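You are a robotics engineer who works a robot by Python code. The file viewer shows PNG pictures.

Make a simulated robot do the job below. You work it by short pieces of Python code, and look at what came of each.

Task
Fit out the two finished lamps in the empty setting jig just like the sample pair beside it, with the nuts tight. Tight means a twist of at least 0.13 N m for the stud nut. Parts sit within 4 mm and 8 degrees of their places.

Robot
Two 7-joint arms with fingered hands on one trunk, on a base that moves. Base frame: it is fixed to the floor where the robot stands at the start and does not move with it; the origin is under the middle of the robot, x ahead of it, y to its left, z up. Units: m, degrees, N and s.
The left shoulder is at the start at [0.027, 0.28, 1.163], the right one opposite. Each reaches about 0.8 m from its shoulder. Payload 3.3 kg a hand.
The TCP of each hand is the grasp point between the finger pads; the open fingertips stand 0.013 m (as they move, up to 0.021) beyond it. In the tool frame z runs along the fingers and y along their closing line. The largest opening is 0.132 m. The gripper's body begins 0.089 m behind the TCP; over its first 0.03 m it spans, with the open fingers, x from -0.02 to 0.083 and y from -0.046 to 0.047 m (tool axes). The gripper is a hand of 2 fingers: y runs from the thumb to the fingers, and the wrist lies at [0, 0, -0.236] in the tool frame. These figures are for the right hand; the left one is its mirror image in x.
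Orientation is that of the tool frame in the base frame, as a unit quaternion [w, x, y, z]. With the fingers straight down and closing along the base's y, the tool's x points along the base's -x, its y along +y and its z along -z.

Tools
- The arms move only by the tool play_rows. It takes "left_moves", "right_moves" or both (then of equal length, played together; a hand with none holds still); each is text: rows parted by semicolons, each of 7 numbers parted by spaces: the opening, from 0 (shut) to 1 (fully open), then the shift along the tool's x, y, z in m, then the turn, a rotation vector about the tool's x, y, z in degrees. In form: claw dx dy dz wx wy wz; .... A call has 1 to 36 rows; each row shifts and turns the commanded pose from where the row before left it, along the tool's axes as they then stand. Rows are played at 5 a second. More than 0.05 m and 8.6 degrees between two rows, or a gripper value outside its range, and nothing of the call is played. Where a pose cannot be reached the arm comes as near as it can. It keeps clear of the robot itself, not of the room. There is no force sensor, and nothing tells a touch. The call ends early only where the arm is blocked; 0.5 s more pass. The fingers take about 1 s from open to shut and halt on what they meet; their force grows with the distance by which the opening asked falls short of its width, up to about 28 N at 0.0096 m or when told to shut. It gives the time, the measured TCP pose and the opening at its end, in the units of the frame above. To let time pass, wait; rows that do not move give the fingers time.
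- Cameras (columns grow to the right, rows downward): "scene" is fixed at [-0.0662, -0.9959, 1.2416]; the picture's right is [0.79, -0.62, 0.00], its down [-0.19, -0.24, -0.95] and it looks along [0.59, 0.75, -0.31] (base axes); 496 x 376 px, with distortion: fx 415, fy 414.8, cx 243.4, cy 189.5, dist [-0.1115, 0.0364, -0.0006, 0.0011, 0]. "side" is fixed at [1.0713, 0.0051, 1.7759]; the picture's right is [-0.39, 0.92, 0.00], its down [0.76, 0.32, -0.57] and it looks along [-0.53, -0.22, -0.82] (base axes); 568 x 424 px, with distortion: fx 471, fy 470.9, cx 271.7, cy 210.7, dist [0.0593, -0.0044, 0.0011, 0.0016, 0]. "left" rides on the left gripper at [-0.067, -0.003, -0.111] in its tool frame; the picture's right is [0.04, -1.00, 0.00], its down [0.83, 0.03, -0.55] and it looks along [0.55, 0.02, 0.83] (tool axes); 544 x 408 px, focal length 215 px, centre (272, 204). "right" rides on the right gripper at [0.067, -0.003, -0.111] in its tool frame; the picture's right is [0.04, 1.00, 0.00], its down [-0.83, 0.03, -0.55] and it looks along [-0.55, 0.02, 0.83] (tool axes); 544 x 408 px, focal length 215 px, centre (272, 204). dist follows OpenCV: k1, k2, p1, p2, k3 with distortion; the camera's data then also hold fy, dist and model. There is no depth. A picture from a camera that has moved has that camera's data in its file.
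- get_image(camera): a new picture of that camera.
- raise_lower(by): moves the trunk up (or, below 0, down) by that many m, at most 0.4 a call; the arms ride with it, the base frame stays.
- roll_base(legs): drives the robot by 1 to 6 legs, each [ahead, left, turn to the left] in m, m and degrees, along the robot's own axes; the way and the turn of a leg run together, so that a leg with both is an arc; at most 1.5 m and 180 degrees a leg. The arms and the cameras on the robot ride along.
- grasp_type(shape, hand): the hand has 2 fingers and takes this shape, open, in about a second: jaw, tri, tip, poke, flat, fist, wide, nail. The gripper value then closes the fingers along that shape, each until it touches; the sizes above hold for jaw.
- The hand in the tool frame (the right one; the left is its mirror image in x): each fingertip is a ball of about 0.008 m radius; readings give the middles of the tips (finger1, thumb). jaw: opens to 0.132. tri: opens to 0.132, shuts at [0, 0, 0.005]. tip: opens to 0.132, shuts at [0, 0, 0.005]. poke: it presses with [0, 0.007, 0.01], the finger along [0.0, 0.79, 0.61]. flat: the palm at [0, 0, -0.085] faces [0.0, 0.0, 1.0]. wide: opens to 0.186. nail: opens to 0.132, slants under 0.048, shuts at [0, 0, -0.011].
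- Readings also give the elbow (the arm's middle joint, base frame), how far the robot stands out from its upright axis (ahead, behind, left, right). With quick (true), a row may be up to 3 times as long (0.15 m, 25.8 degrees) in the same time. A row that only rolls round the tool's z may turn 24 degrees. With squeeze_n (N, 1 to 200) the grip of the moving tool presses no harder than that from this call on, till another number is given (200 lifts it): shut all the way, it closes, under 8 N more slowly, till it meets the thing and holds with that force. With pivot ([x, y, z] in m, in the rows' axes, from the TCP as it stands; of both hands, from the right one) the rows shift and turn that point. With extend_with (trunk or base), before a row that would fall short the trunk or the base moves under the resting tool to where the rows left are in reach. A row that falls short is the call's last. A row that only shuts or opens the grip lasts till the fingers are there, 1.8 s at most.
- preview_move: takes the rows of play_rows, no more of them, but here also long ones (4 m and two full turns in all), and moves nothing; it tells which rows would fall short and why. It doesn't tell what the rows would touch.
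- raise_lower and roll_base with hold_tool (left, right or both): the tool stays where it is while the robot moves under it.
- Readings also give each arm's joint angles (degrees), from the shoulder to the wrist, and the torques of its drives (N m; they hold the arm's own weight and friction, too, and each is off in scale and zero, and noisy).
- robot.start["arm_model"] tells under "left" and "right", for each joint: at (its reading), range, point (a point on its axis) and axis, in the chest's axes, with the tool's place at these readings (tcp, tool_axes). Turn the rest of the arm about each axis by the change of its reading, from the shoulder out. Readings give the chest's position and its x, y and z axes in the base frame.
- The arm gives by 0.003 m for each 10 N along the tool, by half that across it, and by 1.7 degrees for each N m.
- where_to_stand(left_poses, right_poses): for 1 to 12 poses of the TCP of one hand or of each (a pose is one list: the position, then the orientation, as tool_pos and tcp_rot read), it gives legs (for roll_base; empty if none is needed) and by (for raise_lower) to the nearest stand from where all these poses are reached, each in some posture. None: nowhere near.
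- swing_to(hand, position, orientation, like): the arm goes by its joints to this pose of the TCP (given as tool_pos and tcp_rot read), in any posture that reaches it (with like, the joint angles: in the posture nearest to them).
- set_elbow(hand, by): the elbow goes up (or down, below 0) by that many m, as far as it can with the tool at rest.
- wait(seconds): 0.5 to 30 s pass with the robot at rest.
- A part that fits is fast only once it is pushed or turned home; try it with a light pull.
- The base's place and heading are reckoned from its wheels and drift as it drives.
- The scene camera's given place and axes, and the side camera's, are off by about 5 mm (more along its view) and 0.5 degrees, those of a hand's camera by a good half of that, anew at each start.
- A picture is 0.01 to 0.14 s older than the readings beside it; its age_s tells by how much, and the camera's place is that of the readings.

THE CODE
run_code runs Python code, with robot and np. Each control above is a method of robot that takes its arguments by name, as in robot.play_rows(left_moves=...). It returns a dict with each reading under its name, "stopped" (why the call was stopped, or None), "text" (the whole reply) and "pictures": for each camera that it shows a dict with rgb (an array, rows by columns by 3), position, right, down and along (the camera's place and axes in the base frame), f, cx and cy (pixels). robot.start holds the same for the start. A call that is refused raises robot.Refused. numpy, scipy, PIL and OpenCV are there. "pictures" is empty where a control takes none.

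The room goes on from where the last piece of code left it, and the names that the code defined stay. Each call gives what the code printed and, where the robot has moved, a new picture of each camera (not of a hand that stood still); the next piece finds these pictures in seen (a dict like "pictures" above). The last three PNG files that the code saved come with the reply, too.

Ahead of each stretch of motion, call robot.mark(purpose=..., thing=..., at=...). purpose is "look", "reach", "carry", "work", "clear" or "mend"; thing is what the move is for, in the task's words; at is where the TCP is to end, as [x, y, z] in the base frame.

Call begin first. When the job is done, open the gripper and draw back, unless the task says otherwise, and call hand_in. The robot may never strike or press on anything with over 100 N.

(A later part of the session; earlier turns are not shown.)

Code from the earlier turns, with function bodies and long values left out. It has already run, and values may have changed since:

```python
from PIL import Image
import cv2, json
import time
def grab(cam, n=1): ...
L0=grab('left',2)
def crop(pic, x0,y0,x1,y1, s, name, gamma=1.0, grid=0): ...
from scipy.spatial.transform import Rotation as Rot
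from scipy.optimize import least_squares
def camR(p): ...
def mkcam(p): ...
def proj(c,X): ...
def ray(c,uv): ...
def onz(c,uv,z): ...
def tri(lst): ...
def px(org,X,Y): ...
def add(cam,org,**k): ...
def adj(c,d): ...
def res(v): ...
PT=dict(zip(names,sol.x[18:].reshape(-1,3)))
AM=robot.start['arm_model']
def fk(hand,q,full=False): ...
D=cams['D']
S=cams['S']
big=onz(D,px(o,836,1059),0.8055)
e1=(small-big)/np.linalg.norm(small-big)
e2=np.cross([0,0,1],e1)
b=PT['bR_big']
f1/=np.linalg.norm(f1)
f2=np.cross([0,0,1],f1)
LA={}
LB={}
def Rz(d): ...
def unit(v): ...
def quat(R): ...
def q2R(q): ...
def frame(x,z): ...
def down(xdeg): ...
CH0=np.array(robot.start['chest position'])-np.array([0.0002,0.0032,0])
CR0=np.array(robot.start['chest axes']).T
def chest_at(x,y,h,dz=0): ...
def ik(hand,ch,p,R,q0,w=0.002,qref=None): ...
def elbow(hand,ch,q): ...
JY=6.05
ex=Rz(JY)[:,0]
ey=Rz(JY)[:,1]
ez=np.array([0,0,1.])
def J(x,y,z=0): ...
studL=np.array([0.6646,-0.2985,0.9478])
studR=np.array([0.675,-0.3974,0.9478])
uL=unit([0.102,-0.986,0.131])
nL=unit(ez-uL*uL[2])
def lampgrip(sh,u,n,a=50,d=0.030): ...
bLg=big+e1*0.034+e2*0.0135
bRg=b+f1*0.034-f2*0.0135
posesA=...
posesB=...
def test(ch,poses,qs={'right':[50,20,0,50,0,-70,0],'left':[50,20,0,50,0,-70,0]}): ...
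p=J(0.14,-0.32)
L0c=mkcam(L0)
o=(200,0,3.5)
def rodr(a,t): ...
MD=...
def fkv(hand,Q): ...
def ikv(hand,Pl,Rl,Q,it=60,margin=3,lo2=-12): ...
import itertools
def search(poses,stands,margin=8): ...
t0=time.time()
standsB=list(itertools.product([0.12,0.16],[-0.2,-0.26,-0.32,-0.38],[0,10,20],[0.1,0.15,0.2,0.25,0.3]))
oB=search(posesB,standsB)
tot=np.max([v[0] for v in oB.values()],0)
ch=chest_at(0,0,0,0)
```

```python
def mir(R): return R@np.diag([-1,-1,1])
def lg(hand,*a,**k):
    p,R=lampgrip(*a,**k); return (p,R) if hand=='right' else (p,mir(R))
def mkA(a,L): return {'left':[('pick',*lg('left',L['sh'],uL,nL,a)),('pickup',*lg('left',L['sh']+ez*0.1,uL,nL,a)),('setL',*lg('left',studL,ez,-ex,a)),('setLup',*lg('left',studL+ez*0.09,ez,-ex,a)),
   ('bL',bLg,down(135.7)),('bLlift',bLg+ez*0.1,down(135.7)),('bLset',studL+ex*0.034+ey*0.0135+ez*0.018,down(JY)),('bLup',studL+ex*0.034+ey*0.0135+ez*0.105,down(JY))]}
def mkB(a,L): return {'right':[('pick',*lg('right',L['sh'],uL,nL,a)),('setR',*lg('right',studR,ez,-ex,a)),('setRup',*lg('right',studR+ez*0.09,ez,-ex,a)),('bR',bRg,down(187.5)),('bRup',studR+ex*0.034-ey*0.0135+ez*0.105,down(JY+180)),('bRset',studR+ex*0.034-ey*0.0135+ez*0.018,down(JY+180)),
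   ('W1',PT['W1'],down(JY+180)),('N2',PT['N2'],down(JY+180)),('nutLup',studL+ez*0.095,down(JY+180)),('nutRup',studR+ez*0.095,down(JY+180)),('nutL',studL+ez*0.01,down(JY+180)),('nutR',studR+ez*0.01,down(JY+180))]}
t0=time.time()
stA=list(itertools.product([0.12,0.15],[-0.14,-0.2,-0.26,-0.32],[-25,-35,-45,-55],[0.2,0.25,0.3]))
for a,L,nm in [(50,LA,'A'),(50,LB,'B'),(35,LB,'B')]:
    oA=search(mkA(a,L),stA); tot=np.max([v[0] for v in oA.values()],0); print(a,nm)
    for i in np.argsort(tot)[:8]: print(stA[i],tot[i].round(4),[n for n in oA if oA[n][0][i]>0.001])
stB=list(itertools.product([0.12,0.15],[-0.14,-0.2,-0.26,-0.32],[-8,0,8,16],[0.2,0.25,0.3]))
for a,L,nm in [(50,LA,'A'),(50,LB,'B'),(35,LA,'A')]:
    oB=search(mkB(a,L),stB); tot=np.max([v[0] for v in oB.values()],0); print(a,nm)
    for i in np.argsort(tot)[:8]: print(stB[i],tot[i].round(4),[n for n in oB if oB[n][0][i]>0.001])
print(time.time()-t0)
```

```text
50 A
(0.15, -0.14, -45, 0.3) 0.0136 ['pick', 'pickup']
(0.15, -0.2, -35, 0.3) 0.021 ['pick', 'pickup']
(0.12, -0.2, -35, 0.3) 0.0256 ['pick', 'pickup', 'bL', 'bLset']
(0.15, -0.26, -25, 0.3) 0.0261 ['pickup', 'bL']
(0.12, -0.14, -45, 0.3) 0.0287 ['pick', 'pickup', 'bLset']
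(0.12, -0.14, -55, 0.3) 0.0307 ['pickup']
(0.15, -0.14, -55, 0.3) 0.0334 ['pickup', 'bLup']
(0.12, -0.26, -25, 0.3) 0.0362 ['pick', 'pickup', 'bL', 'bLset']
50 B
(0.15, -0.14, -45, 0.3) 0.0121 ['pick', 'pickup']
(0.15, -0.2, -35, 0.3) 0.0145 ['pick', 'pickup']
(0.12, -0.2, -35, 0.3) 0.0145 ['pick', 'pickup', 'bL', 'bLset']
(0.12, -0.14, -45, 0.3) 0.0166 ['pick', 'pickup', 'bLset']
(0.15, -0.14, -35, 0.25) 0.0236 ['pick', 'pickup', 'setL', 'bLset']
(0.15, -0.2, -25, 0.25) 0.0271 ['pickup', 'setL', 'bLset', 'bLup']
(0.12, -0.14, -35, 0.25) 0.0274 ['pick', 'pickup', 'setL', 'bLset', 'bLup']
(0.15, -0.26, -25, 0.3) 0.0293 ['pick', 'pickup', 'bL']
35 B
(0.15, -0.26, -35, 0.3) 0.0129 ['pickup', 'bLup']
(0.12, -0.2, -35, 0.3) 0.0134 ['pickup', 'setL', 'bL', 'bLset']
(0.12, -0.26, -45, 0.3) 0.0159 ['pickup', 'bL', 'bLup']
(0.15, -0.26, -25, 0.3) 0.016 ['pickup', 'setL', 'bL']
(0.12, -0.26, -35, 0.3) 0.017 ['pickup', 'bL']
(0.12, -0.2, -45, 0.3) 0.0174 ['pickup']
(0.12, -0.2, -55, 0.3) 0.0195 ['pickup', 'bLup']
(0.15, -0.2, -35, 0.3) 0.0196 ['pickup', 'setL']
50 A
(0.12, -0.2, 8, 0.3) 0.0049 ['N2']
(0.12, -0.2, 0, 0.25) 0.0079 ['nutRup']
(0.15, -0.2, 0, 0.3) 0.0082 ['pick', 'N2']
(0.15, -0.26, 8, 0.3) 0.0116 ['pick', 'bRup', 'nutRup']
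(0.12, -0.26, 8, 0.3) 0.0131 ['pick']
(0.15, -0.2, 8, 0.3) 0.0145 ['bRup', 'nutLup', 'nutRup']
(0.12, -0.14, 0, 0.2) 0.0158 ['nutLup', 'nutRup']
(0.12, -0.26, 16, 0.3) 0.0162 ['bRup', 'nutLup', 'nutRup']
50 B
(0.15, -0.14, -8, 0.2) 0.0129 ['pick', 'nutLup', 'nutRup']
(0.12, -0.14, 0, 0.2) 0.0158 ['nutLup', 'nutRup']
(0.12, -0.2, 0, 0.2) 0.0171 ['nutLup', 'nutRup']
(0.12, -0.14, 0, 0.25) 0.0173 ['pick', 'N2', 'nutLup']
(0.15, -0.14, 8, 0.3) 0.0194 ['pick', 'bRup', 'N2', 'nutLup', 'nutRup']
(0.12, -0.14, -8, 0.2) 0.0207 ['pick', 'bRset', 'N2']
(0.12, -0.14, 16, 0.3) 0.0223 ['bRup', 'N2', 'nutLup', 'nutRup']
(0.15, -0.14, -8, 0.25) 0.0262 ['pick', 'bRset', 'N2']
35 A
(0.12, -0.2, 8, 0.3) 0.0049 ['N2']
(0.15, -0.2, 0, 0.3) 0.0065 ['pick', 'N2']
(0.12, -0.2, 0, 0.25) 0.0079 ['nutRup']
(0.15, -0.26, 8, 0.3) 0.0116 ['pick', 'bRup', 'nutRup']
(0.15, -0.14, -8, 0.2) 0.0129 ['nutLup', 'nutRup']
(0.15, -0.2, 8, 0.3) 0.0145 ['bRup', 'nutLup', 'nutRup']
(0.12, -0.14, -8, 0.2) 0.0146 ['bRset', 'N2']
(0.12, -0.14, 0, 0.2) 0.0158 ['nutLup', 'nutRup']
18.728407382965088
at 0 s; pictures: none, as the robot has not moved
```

```python
def lg(hand,sh,u,n,a=50,b=0,d=0.030):
    n2=Rot.from_rotvec(np.array(u)*np.radians(b)).as_matrix()@n
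    p,R=lampgrip(sh,u,n2,a,d); return (p,R) if hand=='right' else (p,mir(R))
def lampposes(h,L,st,a,bb): return {h:[('pick',*lg(h,L['sh'],uL,nL,a,bb)),('pickup',*lg(h,L['sh']+ez*0.06,uL,nL,a,bb)),('set',*lg(h,st,ez,-ex,a,bb)),('setup',*lg(h,st+ez*0.09,ez,-ex,a,bb))]}
t0=time.time()
st1=[(0.15,-0.2,-35,r) for r in (0.1,0.15,0.2,0.25,0.3)]+[(0.15,-0.14,-45,r) for r in (0.1,0.15,0.2,0.25,0.3)]
for L,nm in ((LA,'A'),(LB,'B')):
  for a in (25,35,45):
    for bb in (-20,0,20,40):
        o_=search(lampposes('left',L,studL,a,bb),st1); tot=np.max([v[0] for v in o_.values()],0); i=tot.argmin()
        print('left',nm,a,bb,st1[i],tot[i].round(4),[n for n in o_ if o_[n][0][i]>0.001], (tot<0.001).sum())
print(time.time()-t0)
st2=[(0.13,-0.2,4,r) for r in (0.05,0.1,0.15,0.2,0.25,0.3)]
for L,nm,st in ((LA,'A',studR),(LB,'B',studL),(LB,'B',studR)):
  for a in (35,50):
    for bb in (0,20,-20):
        o_=search(lampposes('right',L,st,a,bb),st2); tot=np.max([v[0] for v in o_.values()],0)
        print('right',nm,a,bb,tot.round(3))
print(time.time()-t0)
```

```text
left A 25 -20 (0.15, -0.14, -45, 0.3) 0.0 [] 2
left A 25 0 (0.15, -0.2, -35, 0.25) 0.0107 ['pickup', 'set'] 0
left A 25 20 (0.15, -0.2, -35, 0.2) 0.0466 ['pick', 'pickup', 'set', 'setup'] 0
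left A 25 40 (0.15, -0.2, -35, 0.2) 0.0805 ['pick', 'pickup', 'set', 'setup'] 0
left A 35 -20 (0.15, -0.14, -45, 0.3) 0.0055 ['pickup'] 0
left A 35 0 (0.15, -0.2, -35, 0.3) 0.0086 ['set'] 0
left A 35 20 (0.15, -0.2, -35, 0.25) 0.0392 ['pickup', 'set'] 0
left A 35 40 (0.15, -0.2, -35, 0.25) 0.0693 ['pickup', 'set', 'setup'] 0
left A 45 -20 (0.15, -0.2, -35, 0.3) 0.0057 ['pick'] 0
left A 45 0 (0.15, -0.14, -45, 0.3) 0.0075 ['pickup'] 0
left A 45 20 (0.15, -0.2, -35, 0.3) 0.0329 ['pickup', 'set'] 0
left A 45 40 (0.15, -0.2, -35, 0.25) 0.0487 ['pickup', 'set', 'setup'] 0
left B 25 -20 (0.15, -0.2, -35, 0.3) 0.0 [] 2
left B 25 0 (0.15, -0.2, -35, 0.25) 0.0033 ['pickup', 'set'] 0
left B 25 20 (0.15, -0.2, -35, 0.2) 0.0267 ['pickup', 'set', 'setup'] 0
left B 25 40 (0.15, -0.2, -35, 0.2) 0.0805 ['pick', 'pickup', 'set', 'setup'] 0
left B 35 -20 (0.15, -0.2, -35, 0.3) 0.0 [] 2
left B 35 0 (0.15, -0.2, -35, 0.3) 0.0086 ['set'] 0
left B 35 20 (0.15, -0.2, -35, 0.25) 0.0275 ['pickup', 'set'] 0
left B 35 40 (0.15, -0.2, -35, 0.25) 0.0693 ['pickup', 'set', 'setup'] 0
left B 45 -20 (0.15, -0.2, -35, 0.25) 0.0114 ['pickup'] 0
left B 45 0 (0.15, -0.2, -35, 0.3) 0.0 [] 1
left B 45 20 (0.15, -0.2, -35, 0.3) 0.0329 ['set'] 0
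left B 45 40 (0.15, -0.2, -35, 0.25) 0.0487 ['pickup', 'set', 'setup'] 0
6.836136817932129
right A 35 0 [0.032 0.034 0.028 0.    0.    0.   ]
right A 35 20 [0. 0. 0. 0. 0. 0.]
right A 35 -20 [0.103 0.086 0.141 0.173 0.165 0.041]
right A 50 0 [0.054 0.072 0.102 0.095 0.    0.006]
right A 50 20 [0.047 0.041 0.    0.01  0.    0.   ]
right A 50 -20 [0.093 0.098 0.184 0.185 0.159 0.037]
right B 35 0 [0.081 0.118 0.082 0.    0.017 0.044]
right B 35 20 [0.019 0.    0.    0.    0.    0.016]
right B 35 -20 [0.059 0.185 0.197 0.183 0.065 0.088]
right B 50 0 [0.109 0.108 0.    0.    0.019 0.05 ]
right B 50 20 [0.085 0.08  0.    0.    0.    0.022]
right B 50 -20 [0.117 0.193 0.262 0.259 0.054 0.082]
right B 35 0 [0.081 0.118 0.082 0.    0.017 0.044]
right B 35 20 [0.019 0.    0.    0.    0.    0.016]
right B 35 -20 [0.059 0.185 0.197 0.183 0.065 0.088]
right B 50 0 [0.109 0.108 0.    0.    0.019 0.05 ]
right B 50 20 [0.085 0.08  0.    0.01  0.    0.022]
right B 50 -20 [0.117 0.193 0.262 0.259 0.054 0.082]
10.111441612243652
at 0 s; pictures: none, as the robot has not moved
```

```python
pB,RB=lg('left',LB['sh'],uL,nL,40,-12)
robot.mark(purpose='reach',thing='lamp',at=[float(v) for v in pB])
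r=robot.raise_lower(by=0.29)
print(r['text'])
ST=r
```

```text
time_s: 3.8
left_tool_pos: [0.2842, -0.014, 1.4233]
left_tcp_rot: [-0.001, 0.0, 1.0, 0.001]
left_width: 0.1318
left_shape: jaw
left_fingertips: [[-0.0004, 0.0743, 0.0047], [0.0008, -0.0749, 0.0045]]
left_joint angles: [153.6, -13.4, -108.9, 79.0, -64.5, 67.0, -82.2]
left_joint torques: [7.84, 7.32, 1.48, -4.86, -0.11, 0.06, 0.0]
left_elbow: [0.1507, 0.1862, 1.6941]
right_tool_pos: [0.2858, -0.3316, 1.4378]
right_tcp_rot: [0.001, 0.0, 1.0, 0.003]
right_width: 0.132
right_shape: jaw
right_fingertips: [[-0.0001, 0.074, 0.0051], [0.0009, -0.074, 0.0051]]
right_joint angles: [-10.2, 146.9, 42.6, 108.9, -84.2, 58.8, 50.5]
right_joint torques: [6.89, 4.36, 2.26, -3.8, -0.03, 0.11, -0.01]
right_elbow: [0.0851, -0.4225, 1.7013]
trunk travel left (down, up): [-0.734, 0.027]
robot x, y, heading: [0.0002, 0.0032, -0.0]
stands out: [0.376, 0.28, 0.34, 0.499]
chest position: [0.0032, -0.0023, 1.4506]
chest axes: [[1.0, 0.0, -0.0025], [0.0, 1.0, 0.0017], [0.0025, -0.0017, 1.0]]
at 4 s; pictures: scene, right, left, side
```

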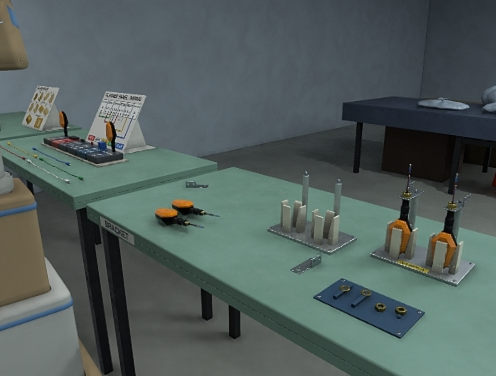

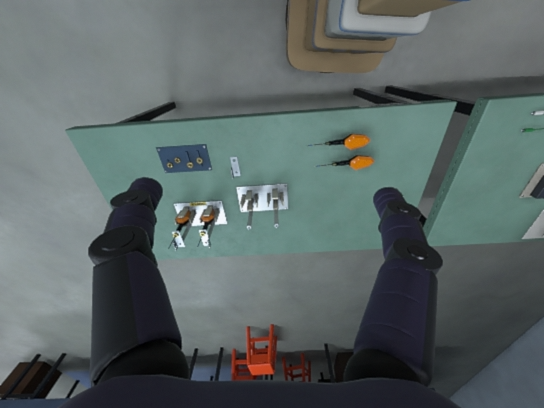

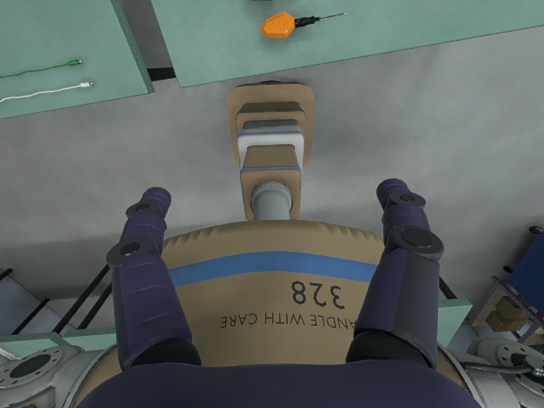

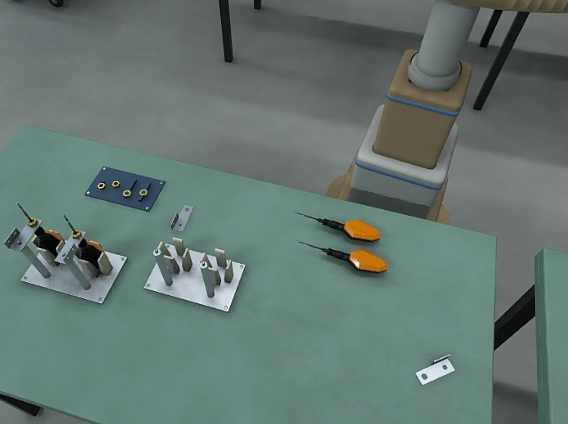

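```python
R1=mkcam(grab('right',4)); L1=mkcam(grab('left',4)); S1=grab('scene',2); D1=grab('side',2)
for n,qs,qd in [('tan stripe',(36,203),(386.5,95)),('tan bot',(50,291),(373.5,151)),('white stripe',(72,305),(356.5,162))]:
    print(n,tri([(S,np.array(qs,float)),(D,np.array(qd,float))]))
# base front corners and table leg from the hand cameras
for n,qr,ql in [('base fr',(293,69),(311,87)),('base fl',(381,68),(231,88))]:
    print(n,tri([(R1,np.array(qr,float)),(L1,np.array(ql,float))]))
print('leg foot',onz(R1,(354,92),0),onz(S,px((0,0,3.5),378,1308),0),onz(R1,(173,106),0),onz(R1,(387,90),0))
print('base fr z.2',onz(R1,(293,69),0.2),onz(R1,(287,50),0.2),onz(R1,(335,72),0.2))
crop(R1,260,0,480,130,5,'a.png',0.7,20)
crop(L1,200,0,360,130,6,'b.png',0.7,20)
```

```text
tan stripe (array([ 0.0969, -0.0891,  0.9485]), array([ 0.1248,  0.1069,  0.1094, -0.1537]))
tan bot (array([ 0.0938, -0.0863,  0.7329]), array([-0.5495, -0.3534, -0.5578,  0.5917]))
white stripe (array([ 0.1284, -0.124 ,  0.7023]), array([-0.9672, -0.5575, -1.0237,  0.9769]))
base fr (array([ 0.2413, -0.2163,  0.2796]), array([ 1.3344, -2.3724,  1.1292, -2.5834]))
base fl (array([0.236 , 0.1996, 0.3164]), array([-0.9666,  1.5121, -0.8237,  2.0211]))
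leg foot [0.3683 0.208  0.    ] [0.3419 0.4038 0.    ] [ 0.4974 -0.9739  0.    ] [0.3487 0.4173 0.    ]
base fr z.2 [ 0.2535 -0.2149  0.2   ] [ 0.1727 -0.2533  0.2   ] [0.2583 0.0117 0.2   ]
at 4 s; pictures: a.png, b.png
```

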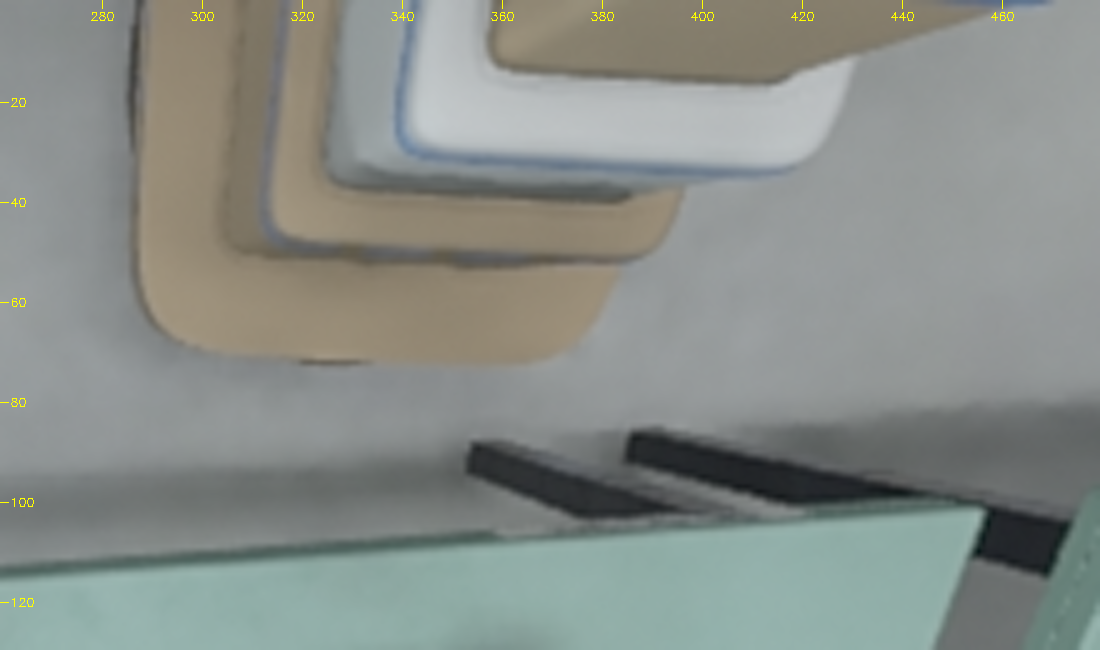

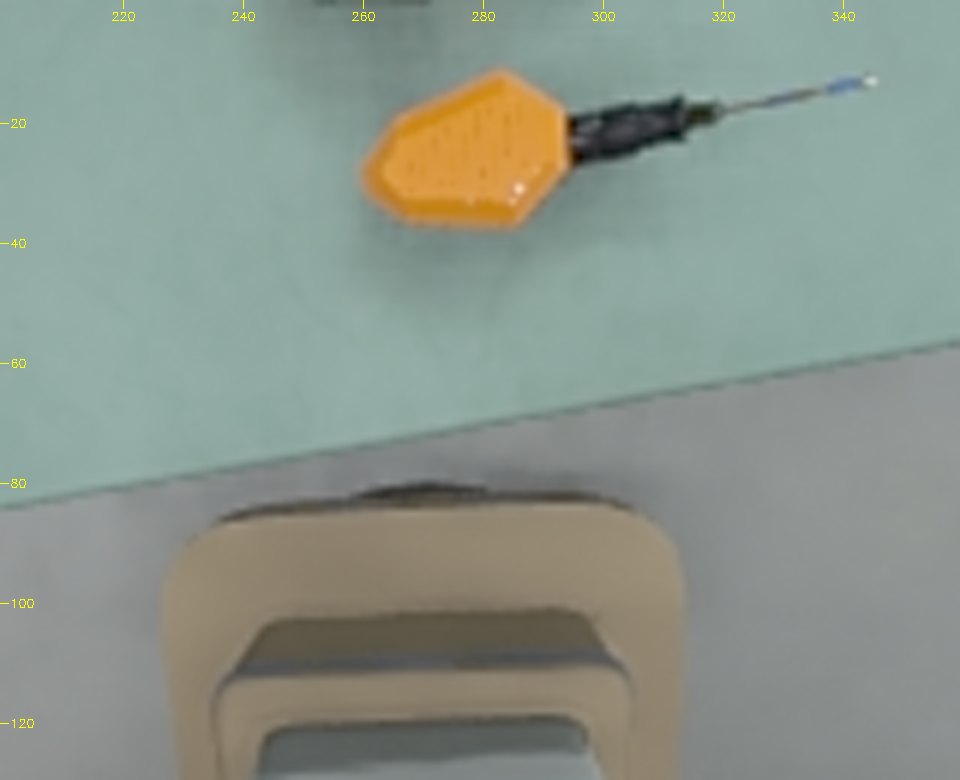

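```python
CH0=np.array(ST['chest position'])-np.array([0.0002,0.0032,0]); CR0=np.array(ST['chest axes']).T
def search(poses,stands,margin=8,it=60):
    out={}
    for h in poses:
        seeds=np.array([[40,20,0,50,0,-80,-60],[40,20,0,50,0,-80,80],[40,50,-50,60,50,-80,-60],[40,50,50,60,-50,-80,60],[30,30,-40,60,-50,-30,100],[10,40,-60,80,50,-50,0]])
        for n,p,R in poses[h]:
            chs=[chest_at(*J(s[0],s[1])[:2],JY+s[2],s[3]) for s in stands]
            Pl=np.array([CR.T@(p-c) for c,CR in chs]); Rl=np.array([CR.T@R for c,CR in chs])
            k=len(seeds); Q,e=ikv(h,np.repeat(Pl,k,0),np.repeat(Rl,k,0),np.tile(seeds,(len(stands),1)),it=it,margin=margin)
            e=e.reshape(-1,k); i=(e+np.arange(k)*1e-5).argmin(1); out[n]=(e.min(1),Q.reshape(-1,k,7)[np.arange(len(stands)),i])
    return out
t0=time.time()
brA={'left':[('bL',bLg,down(135.7)),('bLlift',bLg+ez*0.1,down(135.7)),('bLset',studL+ex*0.034+ey*0.0135+ez*0.018,down(JY)),('bLup',studL+ex*0.034+ey*0.0135+ez*0.105,down(JY))]}
stA=list(itertools.product([0.14],[-0.14,-0.17,-0.2,-0.23,-0.26],[-28,-32,-36,-40,-44,-48],[0]))
ob=search(brA,stA,10); tb=np.max([v[0] for v in ob.values()],0); print((tb*1000).reshape(5,6).round(0))
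for a,bb in [(30,-20),(40,-20),(40,-10),(45,-10)]:
    o_=search(lampposes('left',LB,studL,a,bb),stA,10); tot=np.max([v[0] for v in o_.values()],0); print(a,bb); print((tot*1000).reshape(5,6).round(0))
stB=list(itertools.product([0.12,0.14],[-0.17,-0.2,-0.23,-0.26],[0,4,8,12,16],[0]))
pb=mkB(40,LA); pb['right']=pb['right'][3:]
ob=search(pb,stB,8); tb=np.max([v[0] for v in ob.values()],0); print((tb*1000).reshape(2,4,5).round(0))
print(time.time()-t0)
```

```text
[[69. 49. 32. 19.  4.  0.]
 [48. 30. 15.  1.  0.  0.]
 [29. 13.  0.  0.  0.  0.]
 [11.  0.  0.  0.  0.  0.]
 [13.  6.  0.  0.  0.  0.]]
30 -20
[[37. 25.  9.  0.  0.  0.]
 [15.  3.  0.  0.  0.  0.]
 [ 1.  0.  0.  0.  0.  0.]
 [ 0.  0.  0.  0.  0.  0.]
 [ 0.  0.  0.  0.  0.  0.]]
40 -20
[[45. 36. 26. 15.  5.  0.]
 [34. 24. 13.  3.  0.  0.]
 [22. 12.  2.  0.  0.  0.]
 [11.  1.  0.  0.  0.  0.]
 [ 1.  0.  0.  0.  0.  0.]]
40 -10
[[45. 31. 15.  2.  0.  0.]
 [25.  8.  0.  0.  0.  0.]
 [ 5.  0.  0.  0.  0.  0.]
 [ 0.  0.  0.  0.  0.  0.]
 [ 0.  0.  0.  0.  0.  0.]]
45 -10
[[45. 33. 24. 14.  4.  0.]
 [30. 21. 11.  1.  1.  0.]
 [19.  8.  0.  1.  0.  0.]
 [ 6.  0.  1.  0.  0.  0.]
 [ 0.  1.  0.  0.  0.  0.]]
[[[32. 22. 14.  8.  3.]
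  [18.  9.  1.  0.  0.]
  [15.  0.  0.  0.  0.]
  [20.  2.  0.  0.  0.]]

 [[21. 12.  5.  0.  0.]
  [ 8.  0.  0.  0.  0.]
  [ 0.  0.  0.  0.  0.]
  [ 7.  0.  0.  0.  0.]]]
11.90371322631836
at 4 s; pictures: none, as the robot has not moved
```

```python
pA=J(0.14,-0.23); hA=JY-38
d=Rz(-hA)@(pA-np.array([0.0002,0.0032,0]))
print(pA,hA,d)
ST=robot.roll_base(legs=[[0,0,float(hA)],[float(d[0]),float(d[1]),0]])
print(ST['text'])
```

```text
[ 0.1635 -0.214   0.    ] -31.95 [ 0.2534 -0.0979  0.    ]
time_s: 8.3
left_tool_pos: [0.4001, -0.3803, 1.4231]
left_tcp_rot: [-0.001, 0.273, 0.962, 0.002]
left_width: 0.1318
left_shape: jaw
left_fingertips: [[-0.0004, 0.0743, 0.0047], [0.0008, -0.0749, 0.0045]]
left_joint angles: [153.7, -13.6, -109.0, 78.8, -64.5, 67.1, -82.4]
left_joint torques: [8.03, 7.87, 1.78, -4.41, -0.09, -0.08, 0.06]
left_elbow: [0.392, -0.1408, 1.6931]
right_tool_pos: [0.2364, -0.6508, 1.438]
right_tcp_rot: [0.004, 0.272, 0.962, 0.001]
right_width: 0.132
right_shape: jaw
right_fingertips: [[-0.0001, 0.074, 0.0051], [0.0009, -0.074, 0.0051]]
right_joint angles: [-10.1, 146.8, 42.8, 109.2, -84.0, 58.5, 51.0]
right_joint torques: [7.15, 3.34, 3.04, -3.58, -0.03, 0.13, 0.09]
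right_elbow: [0.0147, -0.6221, 1.6998]
trunk travel left (down, up): [-0.733, 0.028]
robot x, y, heading: [0.1637, -0.2178, -31.9]
stands out: [0.377, 0.296, 0.34, 0.501]
chest position: [0.1671, -0.2235, 1.4504]
chest axes: [[0.8508, -0.5255, -0.0031], [0.5255, 0.8508, 0.0019], [0.0016, -0.0033, 1.0]]
at 8 s; pictures: scene, right, left, side
```

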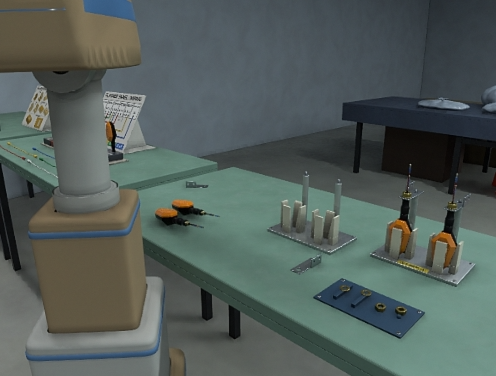

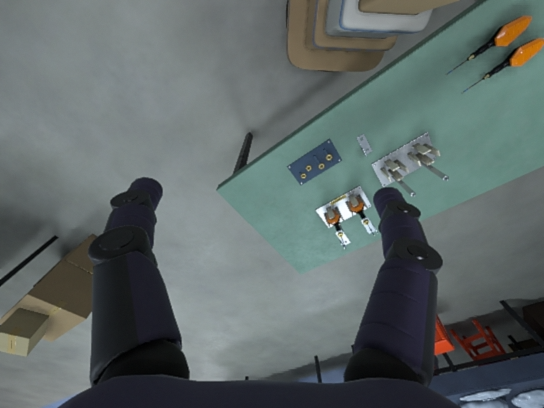

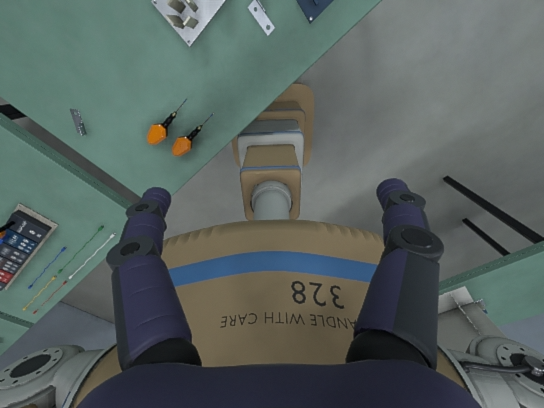

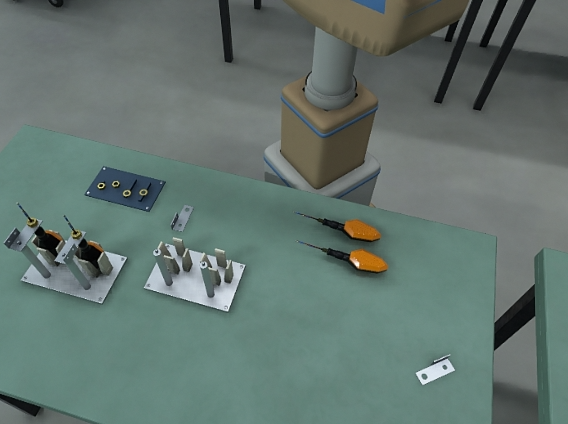

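```python
R2=mkcam(grab('right',4)); L2=mkcam(grab('left',4))
def overlay(c,pts,x0,y0,x1,y1,s,name,gamma=0.7,segs=None,grid=20,lab=False):
    a=crop(c,x0,y0,x1,y1,s,None,gamma,grid)
    f=lambda uv:(int(round((uv[0]-x0)*s)),int(round((uv[1]-y0)*s)))
    items=pts.items() if isinstance(pts,dict) else enumerate(pts)
    for n,X in items:
        if (np.array(X)-c['pos'])@c['R'][:,2]<0.01: continue
        q=f(proj(c,X)[0])
        if abs(q[0])>1e5 or abs(q[1])>1e5: continue
        cv2.drawMarker(a,q,(255,0,0),cv2.MARKER_CROSS,9,1)
        if lab: cv2.putText(a,str(n),(q[0]+5,q[1]-5),0,0.4,(255,0,0),1)
    for sg in (segs or []):
        uv=proj(c,np.array(sg)); cv2.polylines(a,[np.array([f(q) for q in uv],np.int32)],False,(255,0,255),1,cv2.LINE_AA)
    if name: Image.fromarray(a).save(name)
    return a
allp=dict(PT); allp.update({'A'+k:v for k,v in LA.items()}); allp.update({'B'+k:v for k,v in LB.items()})
overlay(L2,allp,130,0,340,165,6,'a.png')
overlay(R2,allp,280,110,460,260,7,'b.png')
def chest(st): return np.array(st['chest position']),np.array(st['chest axes']).T
def margin(hand,Q):
    rg=MD[hand]['rg']; return np.minimum(Q-rg[:,0],rg[:,1]-Q)
def postures(hand,st,p,R,n=300,seed=0):
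    c,CR=chest(st); rg=MD[hand]['rg']; rs=np.random.RandomState(seed)
    Q0=rs.uniform([-20,-10,-100,20,-80,-110,-170],[100,100,100,120,80,60,170],(n,7))
    Q,e=ikv(hand,np.tile(CR.T@(p-c),(n,1)),np.tile(CR.T@R,(n,1,1)),Q0,it=60,margin=1,lo2=-20)
    Q=Q[e<3e-4]; el=c+fkv(hand,Q)[2][:,3]@CR.T
    return Q,el
def showp(hand,st,p,R,k=6):
    Q,el=postures(hand,st,p,R)
    if len(Q)==0: print('none'); return
    m=np.sort(margin(hand,Q),1)[:,0]; i=np.argsort(Q[:,2])
    for j in i[np.linspace(0,len(i)-1,k).astype(int)]: print('   ',Q[j].round(0),m[j].round(0),el[j].round(2))
    j=m.argmax(); print('  best',Q[j].round(0),m[j].round(0),el[j].round(2)); return Q[j]
for bb in (0,-10):
    for n,p,R in lampposes('left',LB,studL,40,bb)['left']: print(bb,n); showp('left',ST,p,R,4)
```

```text
0 pick
    [  53.   -1. -146.   46.  -59.   10.   13.] 1.0 [ 0.5  -0.13  1.26]
    [  11.   -1.  -35.   47.   58.  -85. -166.] 6.0 [ 0.39 -0.05  1.17]
    [ 16. -11. -12.  35.  72. -63. 171.] 1.0 [ 0.39 -0.1   1.19]
    [ 24. -20.  28.  31.  74. -28. 151.] 3.0 [ 0.4  -0.14  1.21]
  best [ 18.  11. -32.  48. -55. -86. -64.] 29.0 [ 0.44 -0.02  1.18]
0 pickup
    [  68.    4. -146.   73.  -59.    6.   25.] 1.0 [ 0.55 -0.13  1.32]
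    [  54.   14. -112.   64.  -82.  -17.    8.] 2.0 [ 0.55 -0.07  1.27]
    [   4.   14.  -34.   82.    9. -108. -121.] 7.0 [0.4  0.03 1.17]
    [   8.    2.   -1.   68.  -74. -114.  -65.] 1.0 [ 0.39 -0.02  1.17]
  best [  62.    9. -132.   70.  -70.   -3.   17.] 14.0 [ 0.56 -0.1   1.3 ]
0 set
    [  55.  -20. -144.   31.  -60.  -36.  115.] 3.0 [ 0.44 -0.2   1.28]
    [ 43.   3. -97.  53. -14. -77.  46.] 26.0 [ 0.49 -0.11  1.24]
    [ 23. -20. -38.  30.  60. -29. -56.] 3.0 [ 0.37 -0.15  1.21]
    [ 22. -20. -37.  30.  60. -28. -57.] 3.0 [ 0.37 -0.16  1.21]
  best [ 40.   4. -95.  54.   4. -78.  28.] 27.0 [ 0.48 -0.1   1.23]
0 setup
    [  76.  -18. -143.   66.  -76.  -32.  139.] 4.0 [ 0.49 -0.22  1.36]
    [ 44.  13. -81.  79. -24. -95.  42.] 20.0 [ 0.52 -0.07  1.24]
    [ 19. -15. -44.  63.  81. -42. -86.] 3.0 [ 0.37 -0.13  1.2 ]
    [ 16. -20. -34.  65.  77. -33. -91.] 3.0 [ 0.35 -0.14  1.2 ]
  best [ 45.   7. -75.  72. -61. -94.  72.] 21.0 [ 0.52 -0.1   1.25]
-10 pick
    [  50.   -3. -146.   31.  -61.   22.   -4.] 1.0 [ 0.49 -0.13  1.25]
    [  11.    6.  -26.   54.   13.  -94. -137.] 21.0 [ 0.41 -0.02  1.17]
    [ 22.  -9. -11.  26.  64. -71. 171.] 1.0 [ 0.41 -0.11  1.2 ]
    [ 57. -18. 146.  53.  16.  36.  67.] 1.0 [ 0.48 -0.17  1.28]
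  best [ 21.   9. -25.  39. -53. -85. -79.] 30.0 [ 0.46 -0.03  1.19]
-10 pickup
    [  67.    6. -146.   67.  -58.   16.   12.] 1.0 [ 0.56 -0.12  1.32]
    [  54.   14. -109.   55.  -82.  -10.   -8.] 2.0 [ 0.55 -0.07  1.27]
    [   6.   11.  -26.   76.    8. -109. -133.] 6.0 [0.4  0.01 1.17]
    [  11.    1.    4.   63.  -67. -114.  -81.] 1.0 [ 0.4  -0.03  1.17]
  best [  62.   10. -130.   62.  -70.    6.    3.] 14.0 [ 0.56 -0.1   1.3 ]
-10 set
    [  61.  -14. -146.   51.  -56.  -44.  116.] 1.0 [ 0.48 -0.19  1.3 ]
    [  44.   10. -103.   64.    0.  -75.   32.] 33.0 [ 0.51 -0.07  1.24]
    [ 12. -14. -32.  52.  54. -25. -73.] 9.0 [ 0.35 -0.11  1.18]
    [ 10. -20. -18.  54.  50. -16. -84.] 3.0 [ 0.34 -0.12  1.19]
  best [  42.   10. -101.   63.    9.  -74.   23.] 33.0 [ 0.5  -0.07  1.23]
-10 setup
    [  78.  -12. -141.   77.  -73.  -42.  135.] 6.0 [ 0.52 -0.2   1.37]
    [ 47.  19. -89.  88. -16. -89.  34.] 26.0 [ 0.54 -0.04  1.26]
    [ 15.  -6. -50.  76.  76. -47. -88.] 8.0 [ 0.38 -0.08  1.18]
    [   6.  -20.  -25.   80.   63.  -29. -104.] 3.0 [ 0.32 -0.12  1.19]
  best [ 49.  14. -85.  82. -56. -88.  68.] 27.0 [ 0.54 -0.07  1.26]
at 8 s; pictures: a.png, b.png
```

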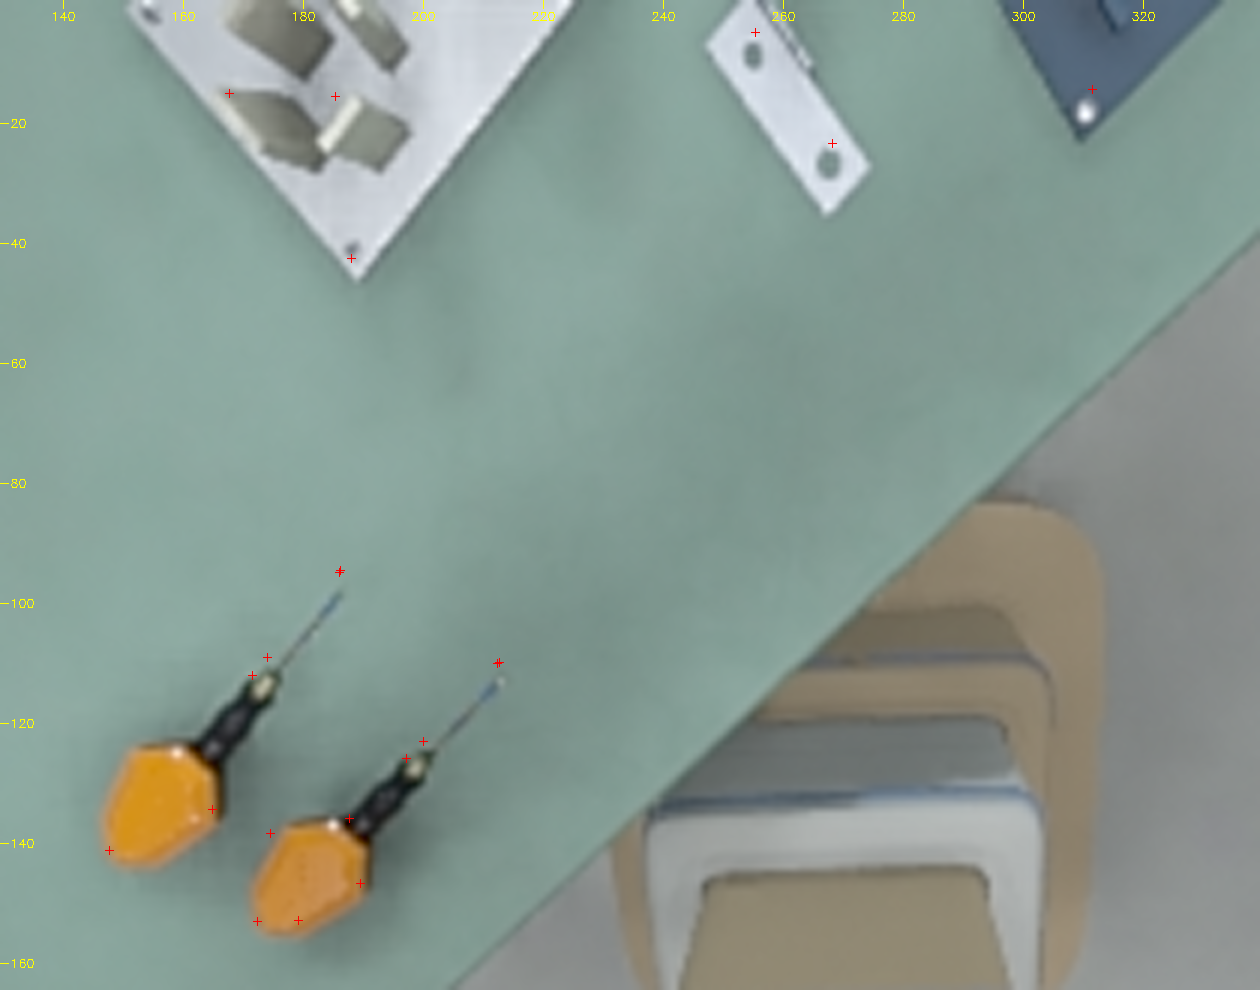

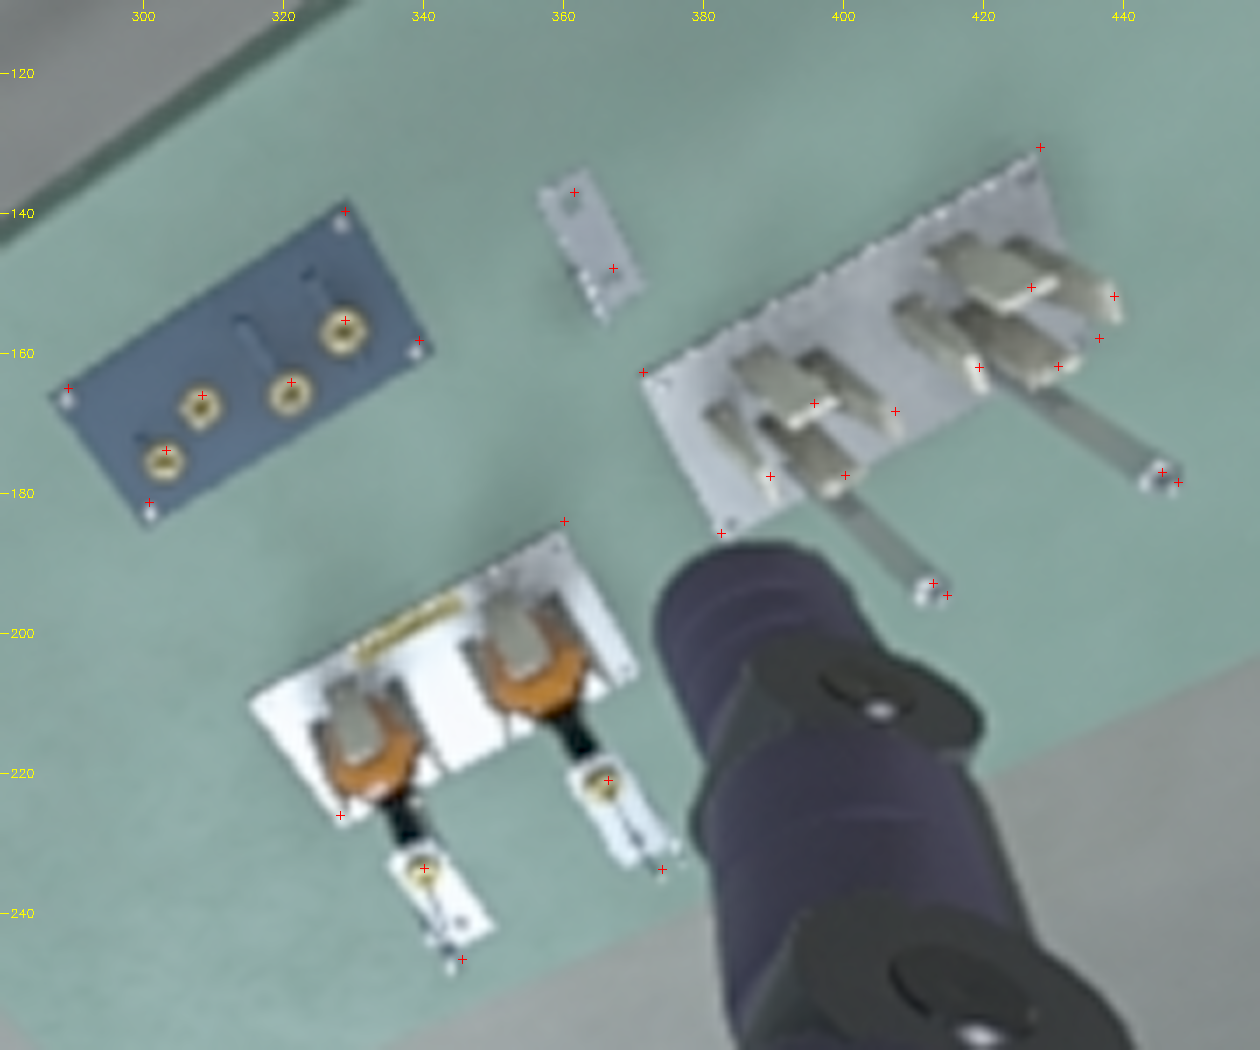

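```python
def pose(st,h): return np.array(st[h+'_tool_pos'],float), q2R(st[h+'_tcp_rot'])
def Q_(st,h): return np.array(st[h+'_joint angles'],float)
def rows_from(p0,R0_,seq):
    out=[]; p=np.array(p0,float); R=R0_.copy()
    for (p1,R1_,g) in seq:
        d=R.T@(p1-p); w=np.degrees(Rot.from_matrix(R.T@R1_).as_rotvec())
        out.append('%.4f %.5f %.5f %.5f %.3f %.3f %.3f'%(min(1,max(0,g)),*d,*w)); p=np.array(p1,float); R=R1_
    return '; '.join(out)
def seg(a,b_,n=None,v=0.03,w=7.0,ease=True):
    (p0,Ra,g0),(p1,Rb,g1)=a,b_
    rv=Rot.from_matrix(Ra.T@Rb).as_rotvec(); k=1.35 if ease else 1
    if n is None: n=max(1,int(np.ceil(k*max(np.linalg.norm(p1-p0)/v,np.degrees(np.linalg.norm(rv))/w))))
    out=[]
    for i in range(1,n+1):
        t=i/n
        if ease: t=0.35*t+0.65*(3*t*t-2*t**3)
        out.append((p0+(p1-p0)*t,Ra@Rot.from_rotvec(rv*t).as_matrix(),g0+(g1-g0)*t))
    return out
from scipy.interpolate import PchipInterpolator
from scipy.spatial.transform import Slerp
def flow(way,v=0.035,w=7.5,nmin=3,smooth=0.08):
    # smooth path through way points (p,R,g), corners rounded, eased at both ends
    L=[0]
    for a,b_ in zip(way,way[1:]): L.append(L[-1]+max(np.linalg.norm(b_[0]-a[0])/v,np.degrees(Rot.from_matrix(a[1].T@b_[1]).magnitude())/w,1e-3))
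    L=np.array(L); P=PchipInterpolator(L,np.array([a[0] for a in way])); sl=Slerp(L,Rot.from_matrix(np.array([a[1] for a in way]))); G=[a[2] for a in way]
    n=max(nmin,int(np.ceil(L[-1]))+2)
    while True:
        wts=np.ones(n); wts[0]=wts[-1]=0.35
        if n>4: wts[1]=wts[-2]=0.75
        T=np.minimum(np.cumsum(wts)/wts.sum()*L[-1],L[-1])
        out=[(P(t),sl(t).as_matrix(),float(np.interp(t,L,G))) for t in T]
        pp=np.array([way[0][0]]+[o_[0] for o_ in out])
        if np.linalg.norm(np.diff(pp,axis=0),axis=1).max()<0.048: return out
        n+=1
def play(h,seq,preview=False,start=None,**kw):
    global ST
    p,R=start if start is not None else pose(ST,h)
    txt=rows_from(p,R,seq)
    if preview:
        r=robot.preview_move(**{h+'_moves':txt}); print(r['text']); return r
    ST=robot.play_rows(**{h+'_moves':txt},**kw); rep(h,seq[-1]); return ST
def rep(h,tgt=None):
    p,R=pose(ST,h)
    s='t %.1f stopped %s pos %s w %.4f q %s tq %s'%(ST['time_s'],ST['stopped'],p,ST[h+'_width'],np.array(ST[h+'_joint angles']).round(0),ST[h+'_joint torques'])
    if tgt is not None: s+=' err mm %s deg %s'%(((p-tgt[0])*1000).round(1),np.degrees(Rot.from_matrix(R@tgt[1].T).as_rotvec()).round(2))
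    print(s)
pB,RB=lg('left',LB['sh'],uL,nL,40,-10)
pre=pB-RB[:,2]*0.05+ez*0.02
qpre=showp('left',ST,pre,RB,8)
c,CR=chest(ST)
for qq in (qpre,np.array([20,12,-35,62,-62,-92,-65.])):
    Qs=np.linspace(Q_(ST,'left'),qq,9); p,R,pts,_=fkv('left',Qs)
    print(np.c_[c+p@CR.T,(R[:,:,2]@CR.T),c+pts[:,3]@CR.T].round(2))
```

```text
[  66.    1. -146.   58.  -60.   21.    9.] 1.0 [ 0.54 -0.14  1.31]
    [  57.    7. -117.   46.  -79.   -0.   -9.] 5.0 [ 0.54 -0.11  1.28]
    [  54.    7. -109.   43.  -83.   -7.  -13.] 1.0 [ 0.53 -0.11  1.27]
    [  22.    3.  -51.   46.   79. -111.  171.] 1.0 [ 0.43 -0.06  1.19]
    [  22.    3.  -51.   46.   79. -111.  171.] 1.0 [ 0.43 -0.06  1.19]
    [  10.    8.  -28.   70.   11. -109. -134.] 6.0 [ 0.41 -0.01  1.17]
    [  11.    3.  -10.   67.  -35. -110. -103.] 5.0 [ 0.41 -0.02  1.17]
    [  20.    1.    2.   48.  -78. -112.  -67.] 3.0 [ 0.44 -0.06  1.19]
  best [  62.    4. -133.   53.  -70.   12.   -0.] 14.0 [ 0.54 -0.12  1.3 ]
[[ 0.4  -0.38  1.42  0.    0.   -1.    0.39 -0.14  1.7 ]
 [ 0.44 -0.4   1.38 -0.07 -0.03 -1.    0.44 -0.16  1.67]
 [ 0.49 -0.4   1.33 -0.12 -0.03 -0.99  0.48 -0.17  1.63]
 [ 0.53 -0.39  1.26 -0.15 -0.01 -0.99  0.52 -0.18  1.58]
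 [ 0.55 -0.37  1.18 -0.17  0.05 -0.98  0.54 -0.18  1.53]
 [ 0.57 -0.32  1.09 -0.19  0.13 -0.97  0.56 -0.17  1.47]
 [ 0.57 -0.26  1.01 -0.19  0.24 -0.95  0.56 -0.16  1.41]
 [ 0.55 -0.18  0.94 -0.2   0.38 -0.9   0.56 -0.15  1.35]
 [ 0.52 -0.08  0.89 -0.19  0.52 -0.83  0.54 -0.12  1.3 ]]
[[ 0.4  -0.38  1.42  0.    0.   -1.    0.39 -0.14  1.7 ]
 [ 0.4  -0.45  1.39 -0.1  -0.2  -0.97  0.45 -0.16  1.65]
 [ 0.42 -0.51  1.36 -0.18 -0.41 -0.89  0.51 -0.18  1.59]
 [ 0.46 -0.55  1.32 -0.17 -0.58 -0.79  0.54 -0.18  1.52]
 [ 0.52 -0.57  1.27 -0.06 -0.67 -0.74  0.56 -0.17  1.44]
 [ 0.59 -0.53  1.17  0.11 -0.61 -0.78  0.56 -0.15  1.36]
 [ 0.63 -0.44  1.05  0.25 -0.38 -0.89  0.54 -0.12  1.29]
 [ 0.63 -0.29  0.94  0.27  0.01 -0.96  0.5  -0.07  1.23]
 [ 0.57 -0.11  0.87  0.18  0.45 -0.87  0.46 -0.02  1.19]]
at 8 s; pictures: none, as the robot has not moved
```

```python
def simpath(hand,st,q,seq,verbose=True,every=3):
    c,CR=chest(st); rg=MD[hand]['rg']; q=np.array(q,float); worst=0; mm=99
    for k,(p,R,g) in enumerate(seq):
        Pl=(CR.T@(p-c))[None]; Rl=(CR.T@R)[None]
        Q,e=ikv(hand,Pl,Rl,q[None],it=12,margin=1,lo2=-20); q=Q[0]
        # self motion toward larger margins
        pp,RR,pts,axs=fkv(hand,q[None]); Jm=np.concatenate([np.cross(axs,pp[:,None]-pts),axs],2)[0].T
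        nv=np.linalg.svd(Jm)[2][-1]; cand=q+np.linspace(-10,10,7)[:,None]*nv
        Qc,ec=ikv(hand,np.repeat(Pl,7,0),np.repeat(Rl,7,0),cand,it=6,margin=1,lo2=-20)
        cost=(1/(margin(hand,Qc)+2)).sum(1)+ec*200; j=cost.argmin(); q=Qc[j]; worst=max(worst,ec[j]); mm=min(mm,margin(hand,q).min())
        if verbose and (k%every==0 or k==len(seq)-1): print('  ',k,p.round(3),q.round(0),round(ec[j],4))
    print('worst',round(worst,4),'min margin',round(mm,1)); return q
def lamp_path(h,sh,st_,a,bb,g=0):
    p0,Ra=lg(h,sh,uL,nL,a,bb); p1,Rb=lg(h,st_,ez,-ex,a,bb)
    sl=Slerp([0,1],Rot.from_matrix([Ra,Rb]))
    mid=(p0+p1)/2; mid[2]=1.0
    return [(p0,Ra,g),(p0+ez*0.05,Ra,g),(mid,sl(0.6).as_matrix(),g),(p1+ez*0.095,Rb,g)],(p1,Rb,g)
way,fin=lamp_path('left',LB['sh'],studL,40,-10)
q=simpath('left',ST,qpre,seg((pre,RB,0),(pB,RB,0),6)+flow(way)+seg(way[-1],fin,6))
```

```text
0 [ 0.524 -0.082  0.879] [  60.    5. -130.   50.  -72.    9.   -3.] 0.0
   3 [ 0.518 -0.066  0.842] [  51.    1. -129.   32.  -70.   10.  -13.] 0.0
   6 [ 0.515 -0.059  0.837] [  50.    2. -129.   34.  -70.    8.  -12.] 0.0
   9 [ 0.519 -0.065  0.907] [  67.   21. -126.   82.  -67.   -5.   19.] 0.0
   12 [ 0.541 -0.099  0.957] [  77.   29. -125.  105.  -65.  -17.   44.] 0.0
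   15 [ 0.572 -0.149  0.99 ] [  82.   28. -123.  113.  -66.  -30.   67.] 0.0
   18 [ 0.602 -0.198  1.004] [  83.   19. -127.  111.  -68.  -42.   94.] 0.0
   21 [ 0.637 -0.255  1.011] [  82.    2. -133.   97.  -74.  -46.  123.] 0.0
   24 [ 0.665 -0.298  1.013] [  76.   -8. -133.   77.  -77.  -48.  131.] 0.0
   27 [ 0.665 -0.298  0.965] [  63.   -1. -121.   66.  -66.  -62.  107.] 0.0
   30 [ 0.665 -0.298  0.918] [  54.    2. -116.   58.  -41.  -67.   80.] 0.0
worst 0.0 min margin 6.6
at 8 s; pictures: none, as the robot has not moved
```

```python
robot.mark(purpose='reach',thing='lamp',at=[float(v) for v in pB])
ST=robot.swing_to(hand='left',position=[float(v) for v in pre],orientation=[float(v) for v in quat(RB)],like=[float(v) for v in qpre])
rep('left',(pre,RB))
L3=mkcam(grab('left',4)); L3['st']=ST
overlay(L3,allp,0,0,544,408,2.4,'a.png')
```

```text
t 11.2 stopped None pos [ 0.5247 -0.0858  0.8842] w 0.1318 q [  63.    4. -134.   54.  -70.   12.    1.] tq [11.93, 0.15, 2.2, -0.61, -0.93, 0.04, 0.09] err mm [-0.2 -0.8 -1.4] deg [ 0.21 -0.09  0.03]
at 11 s; pictures: scene, left, side, a.png
```

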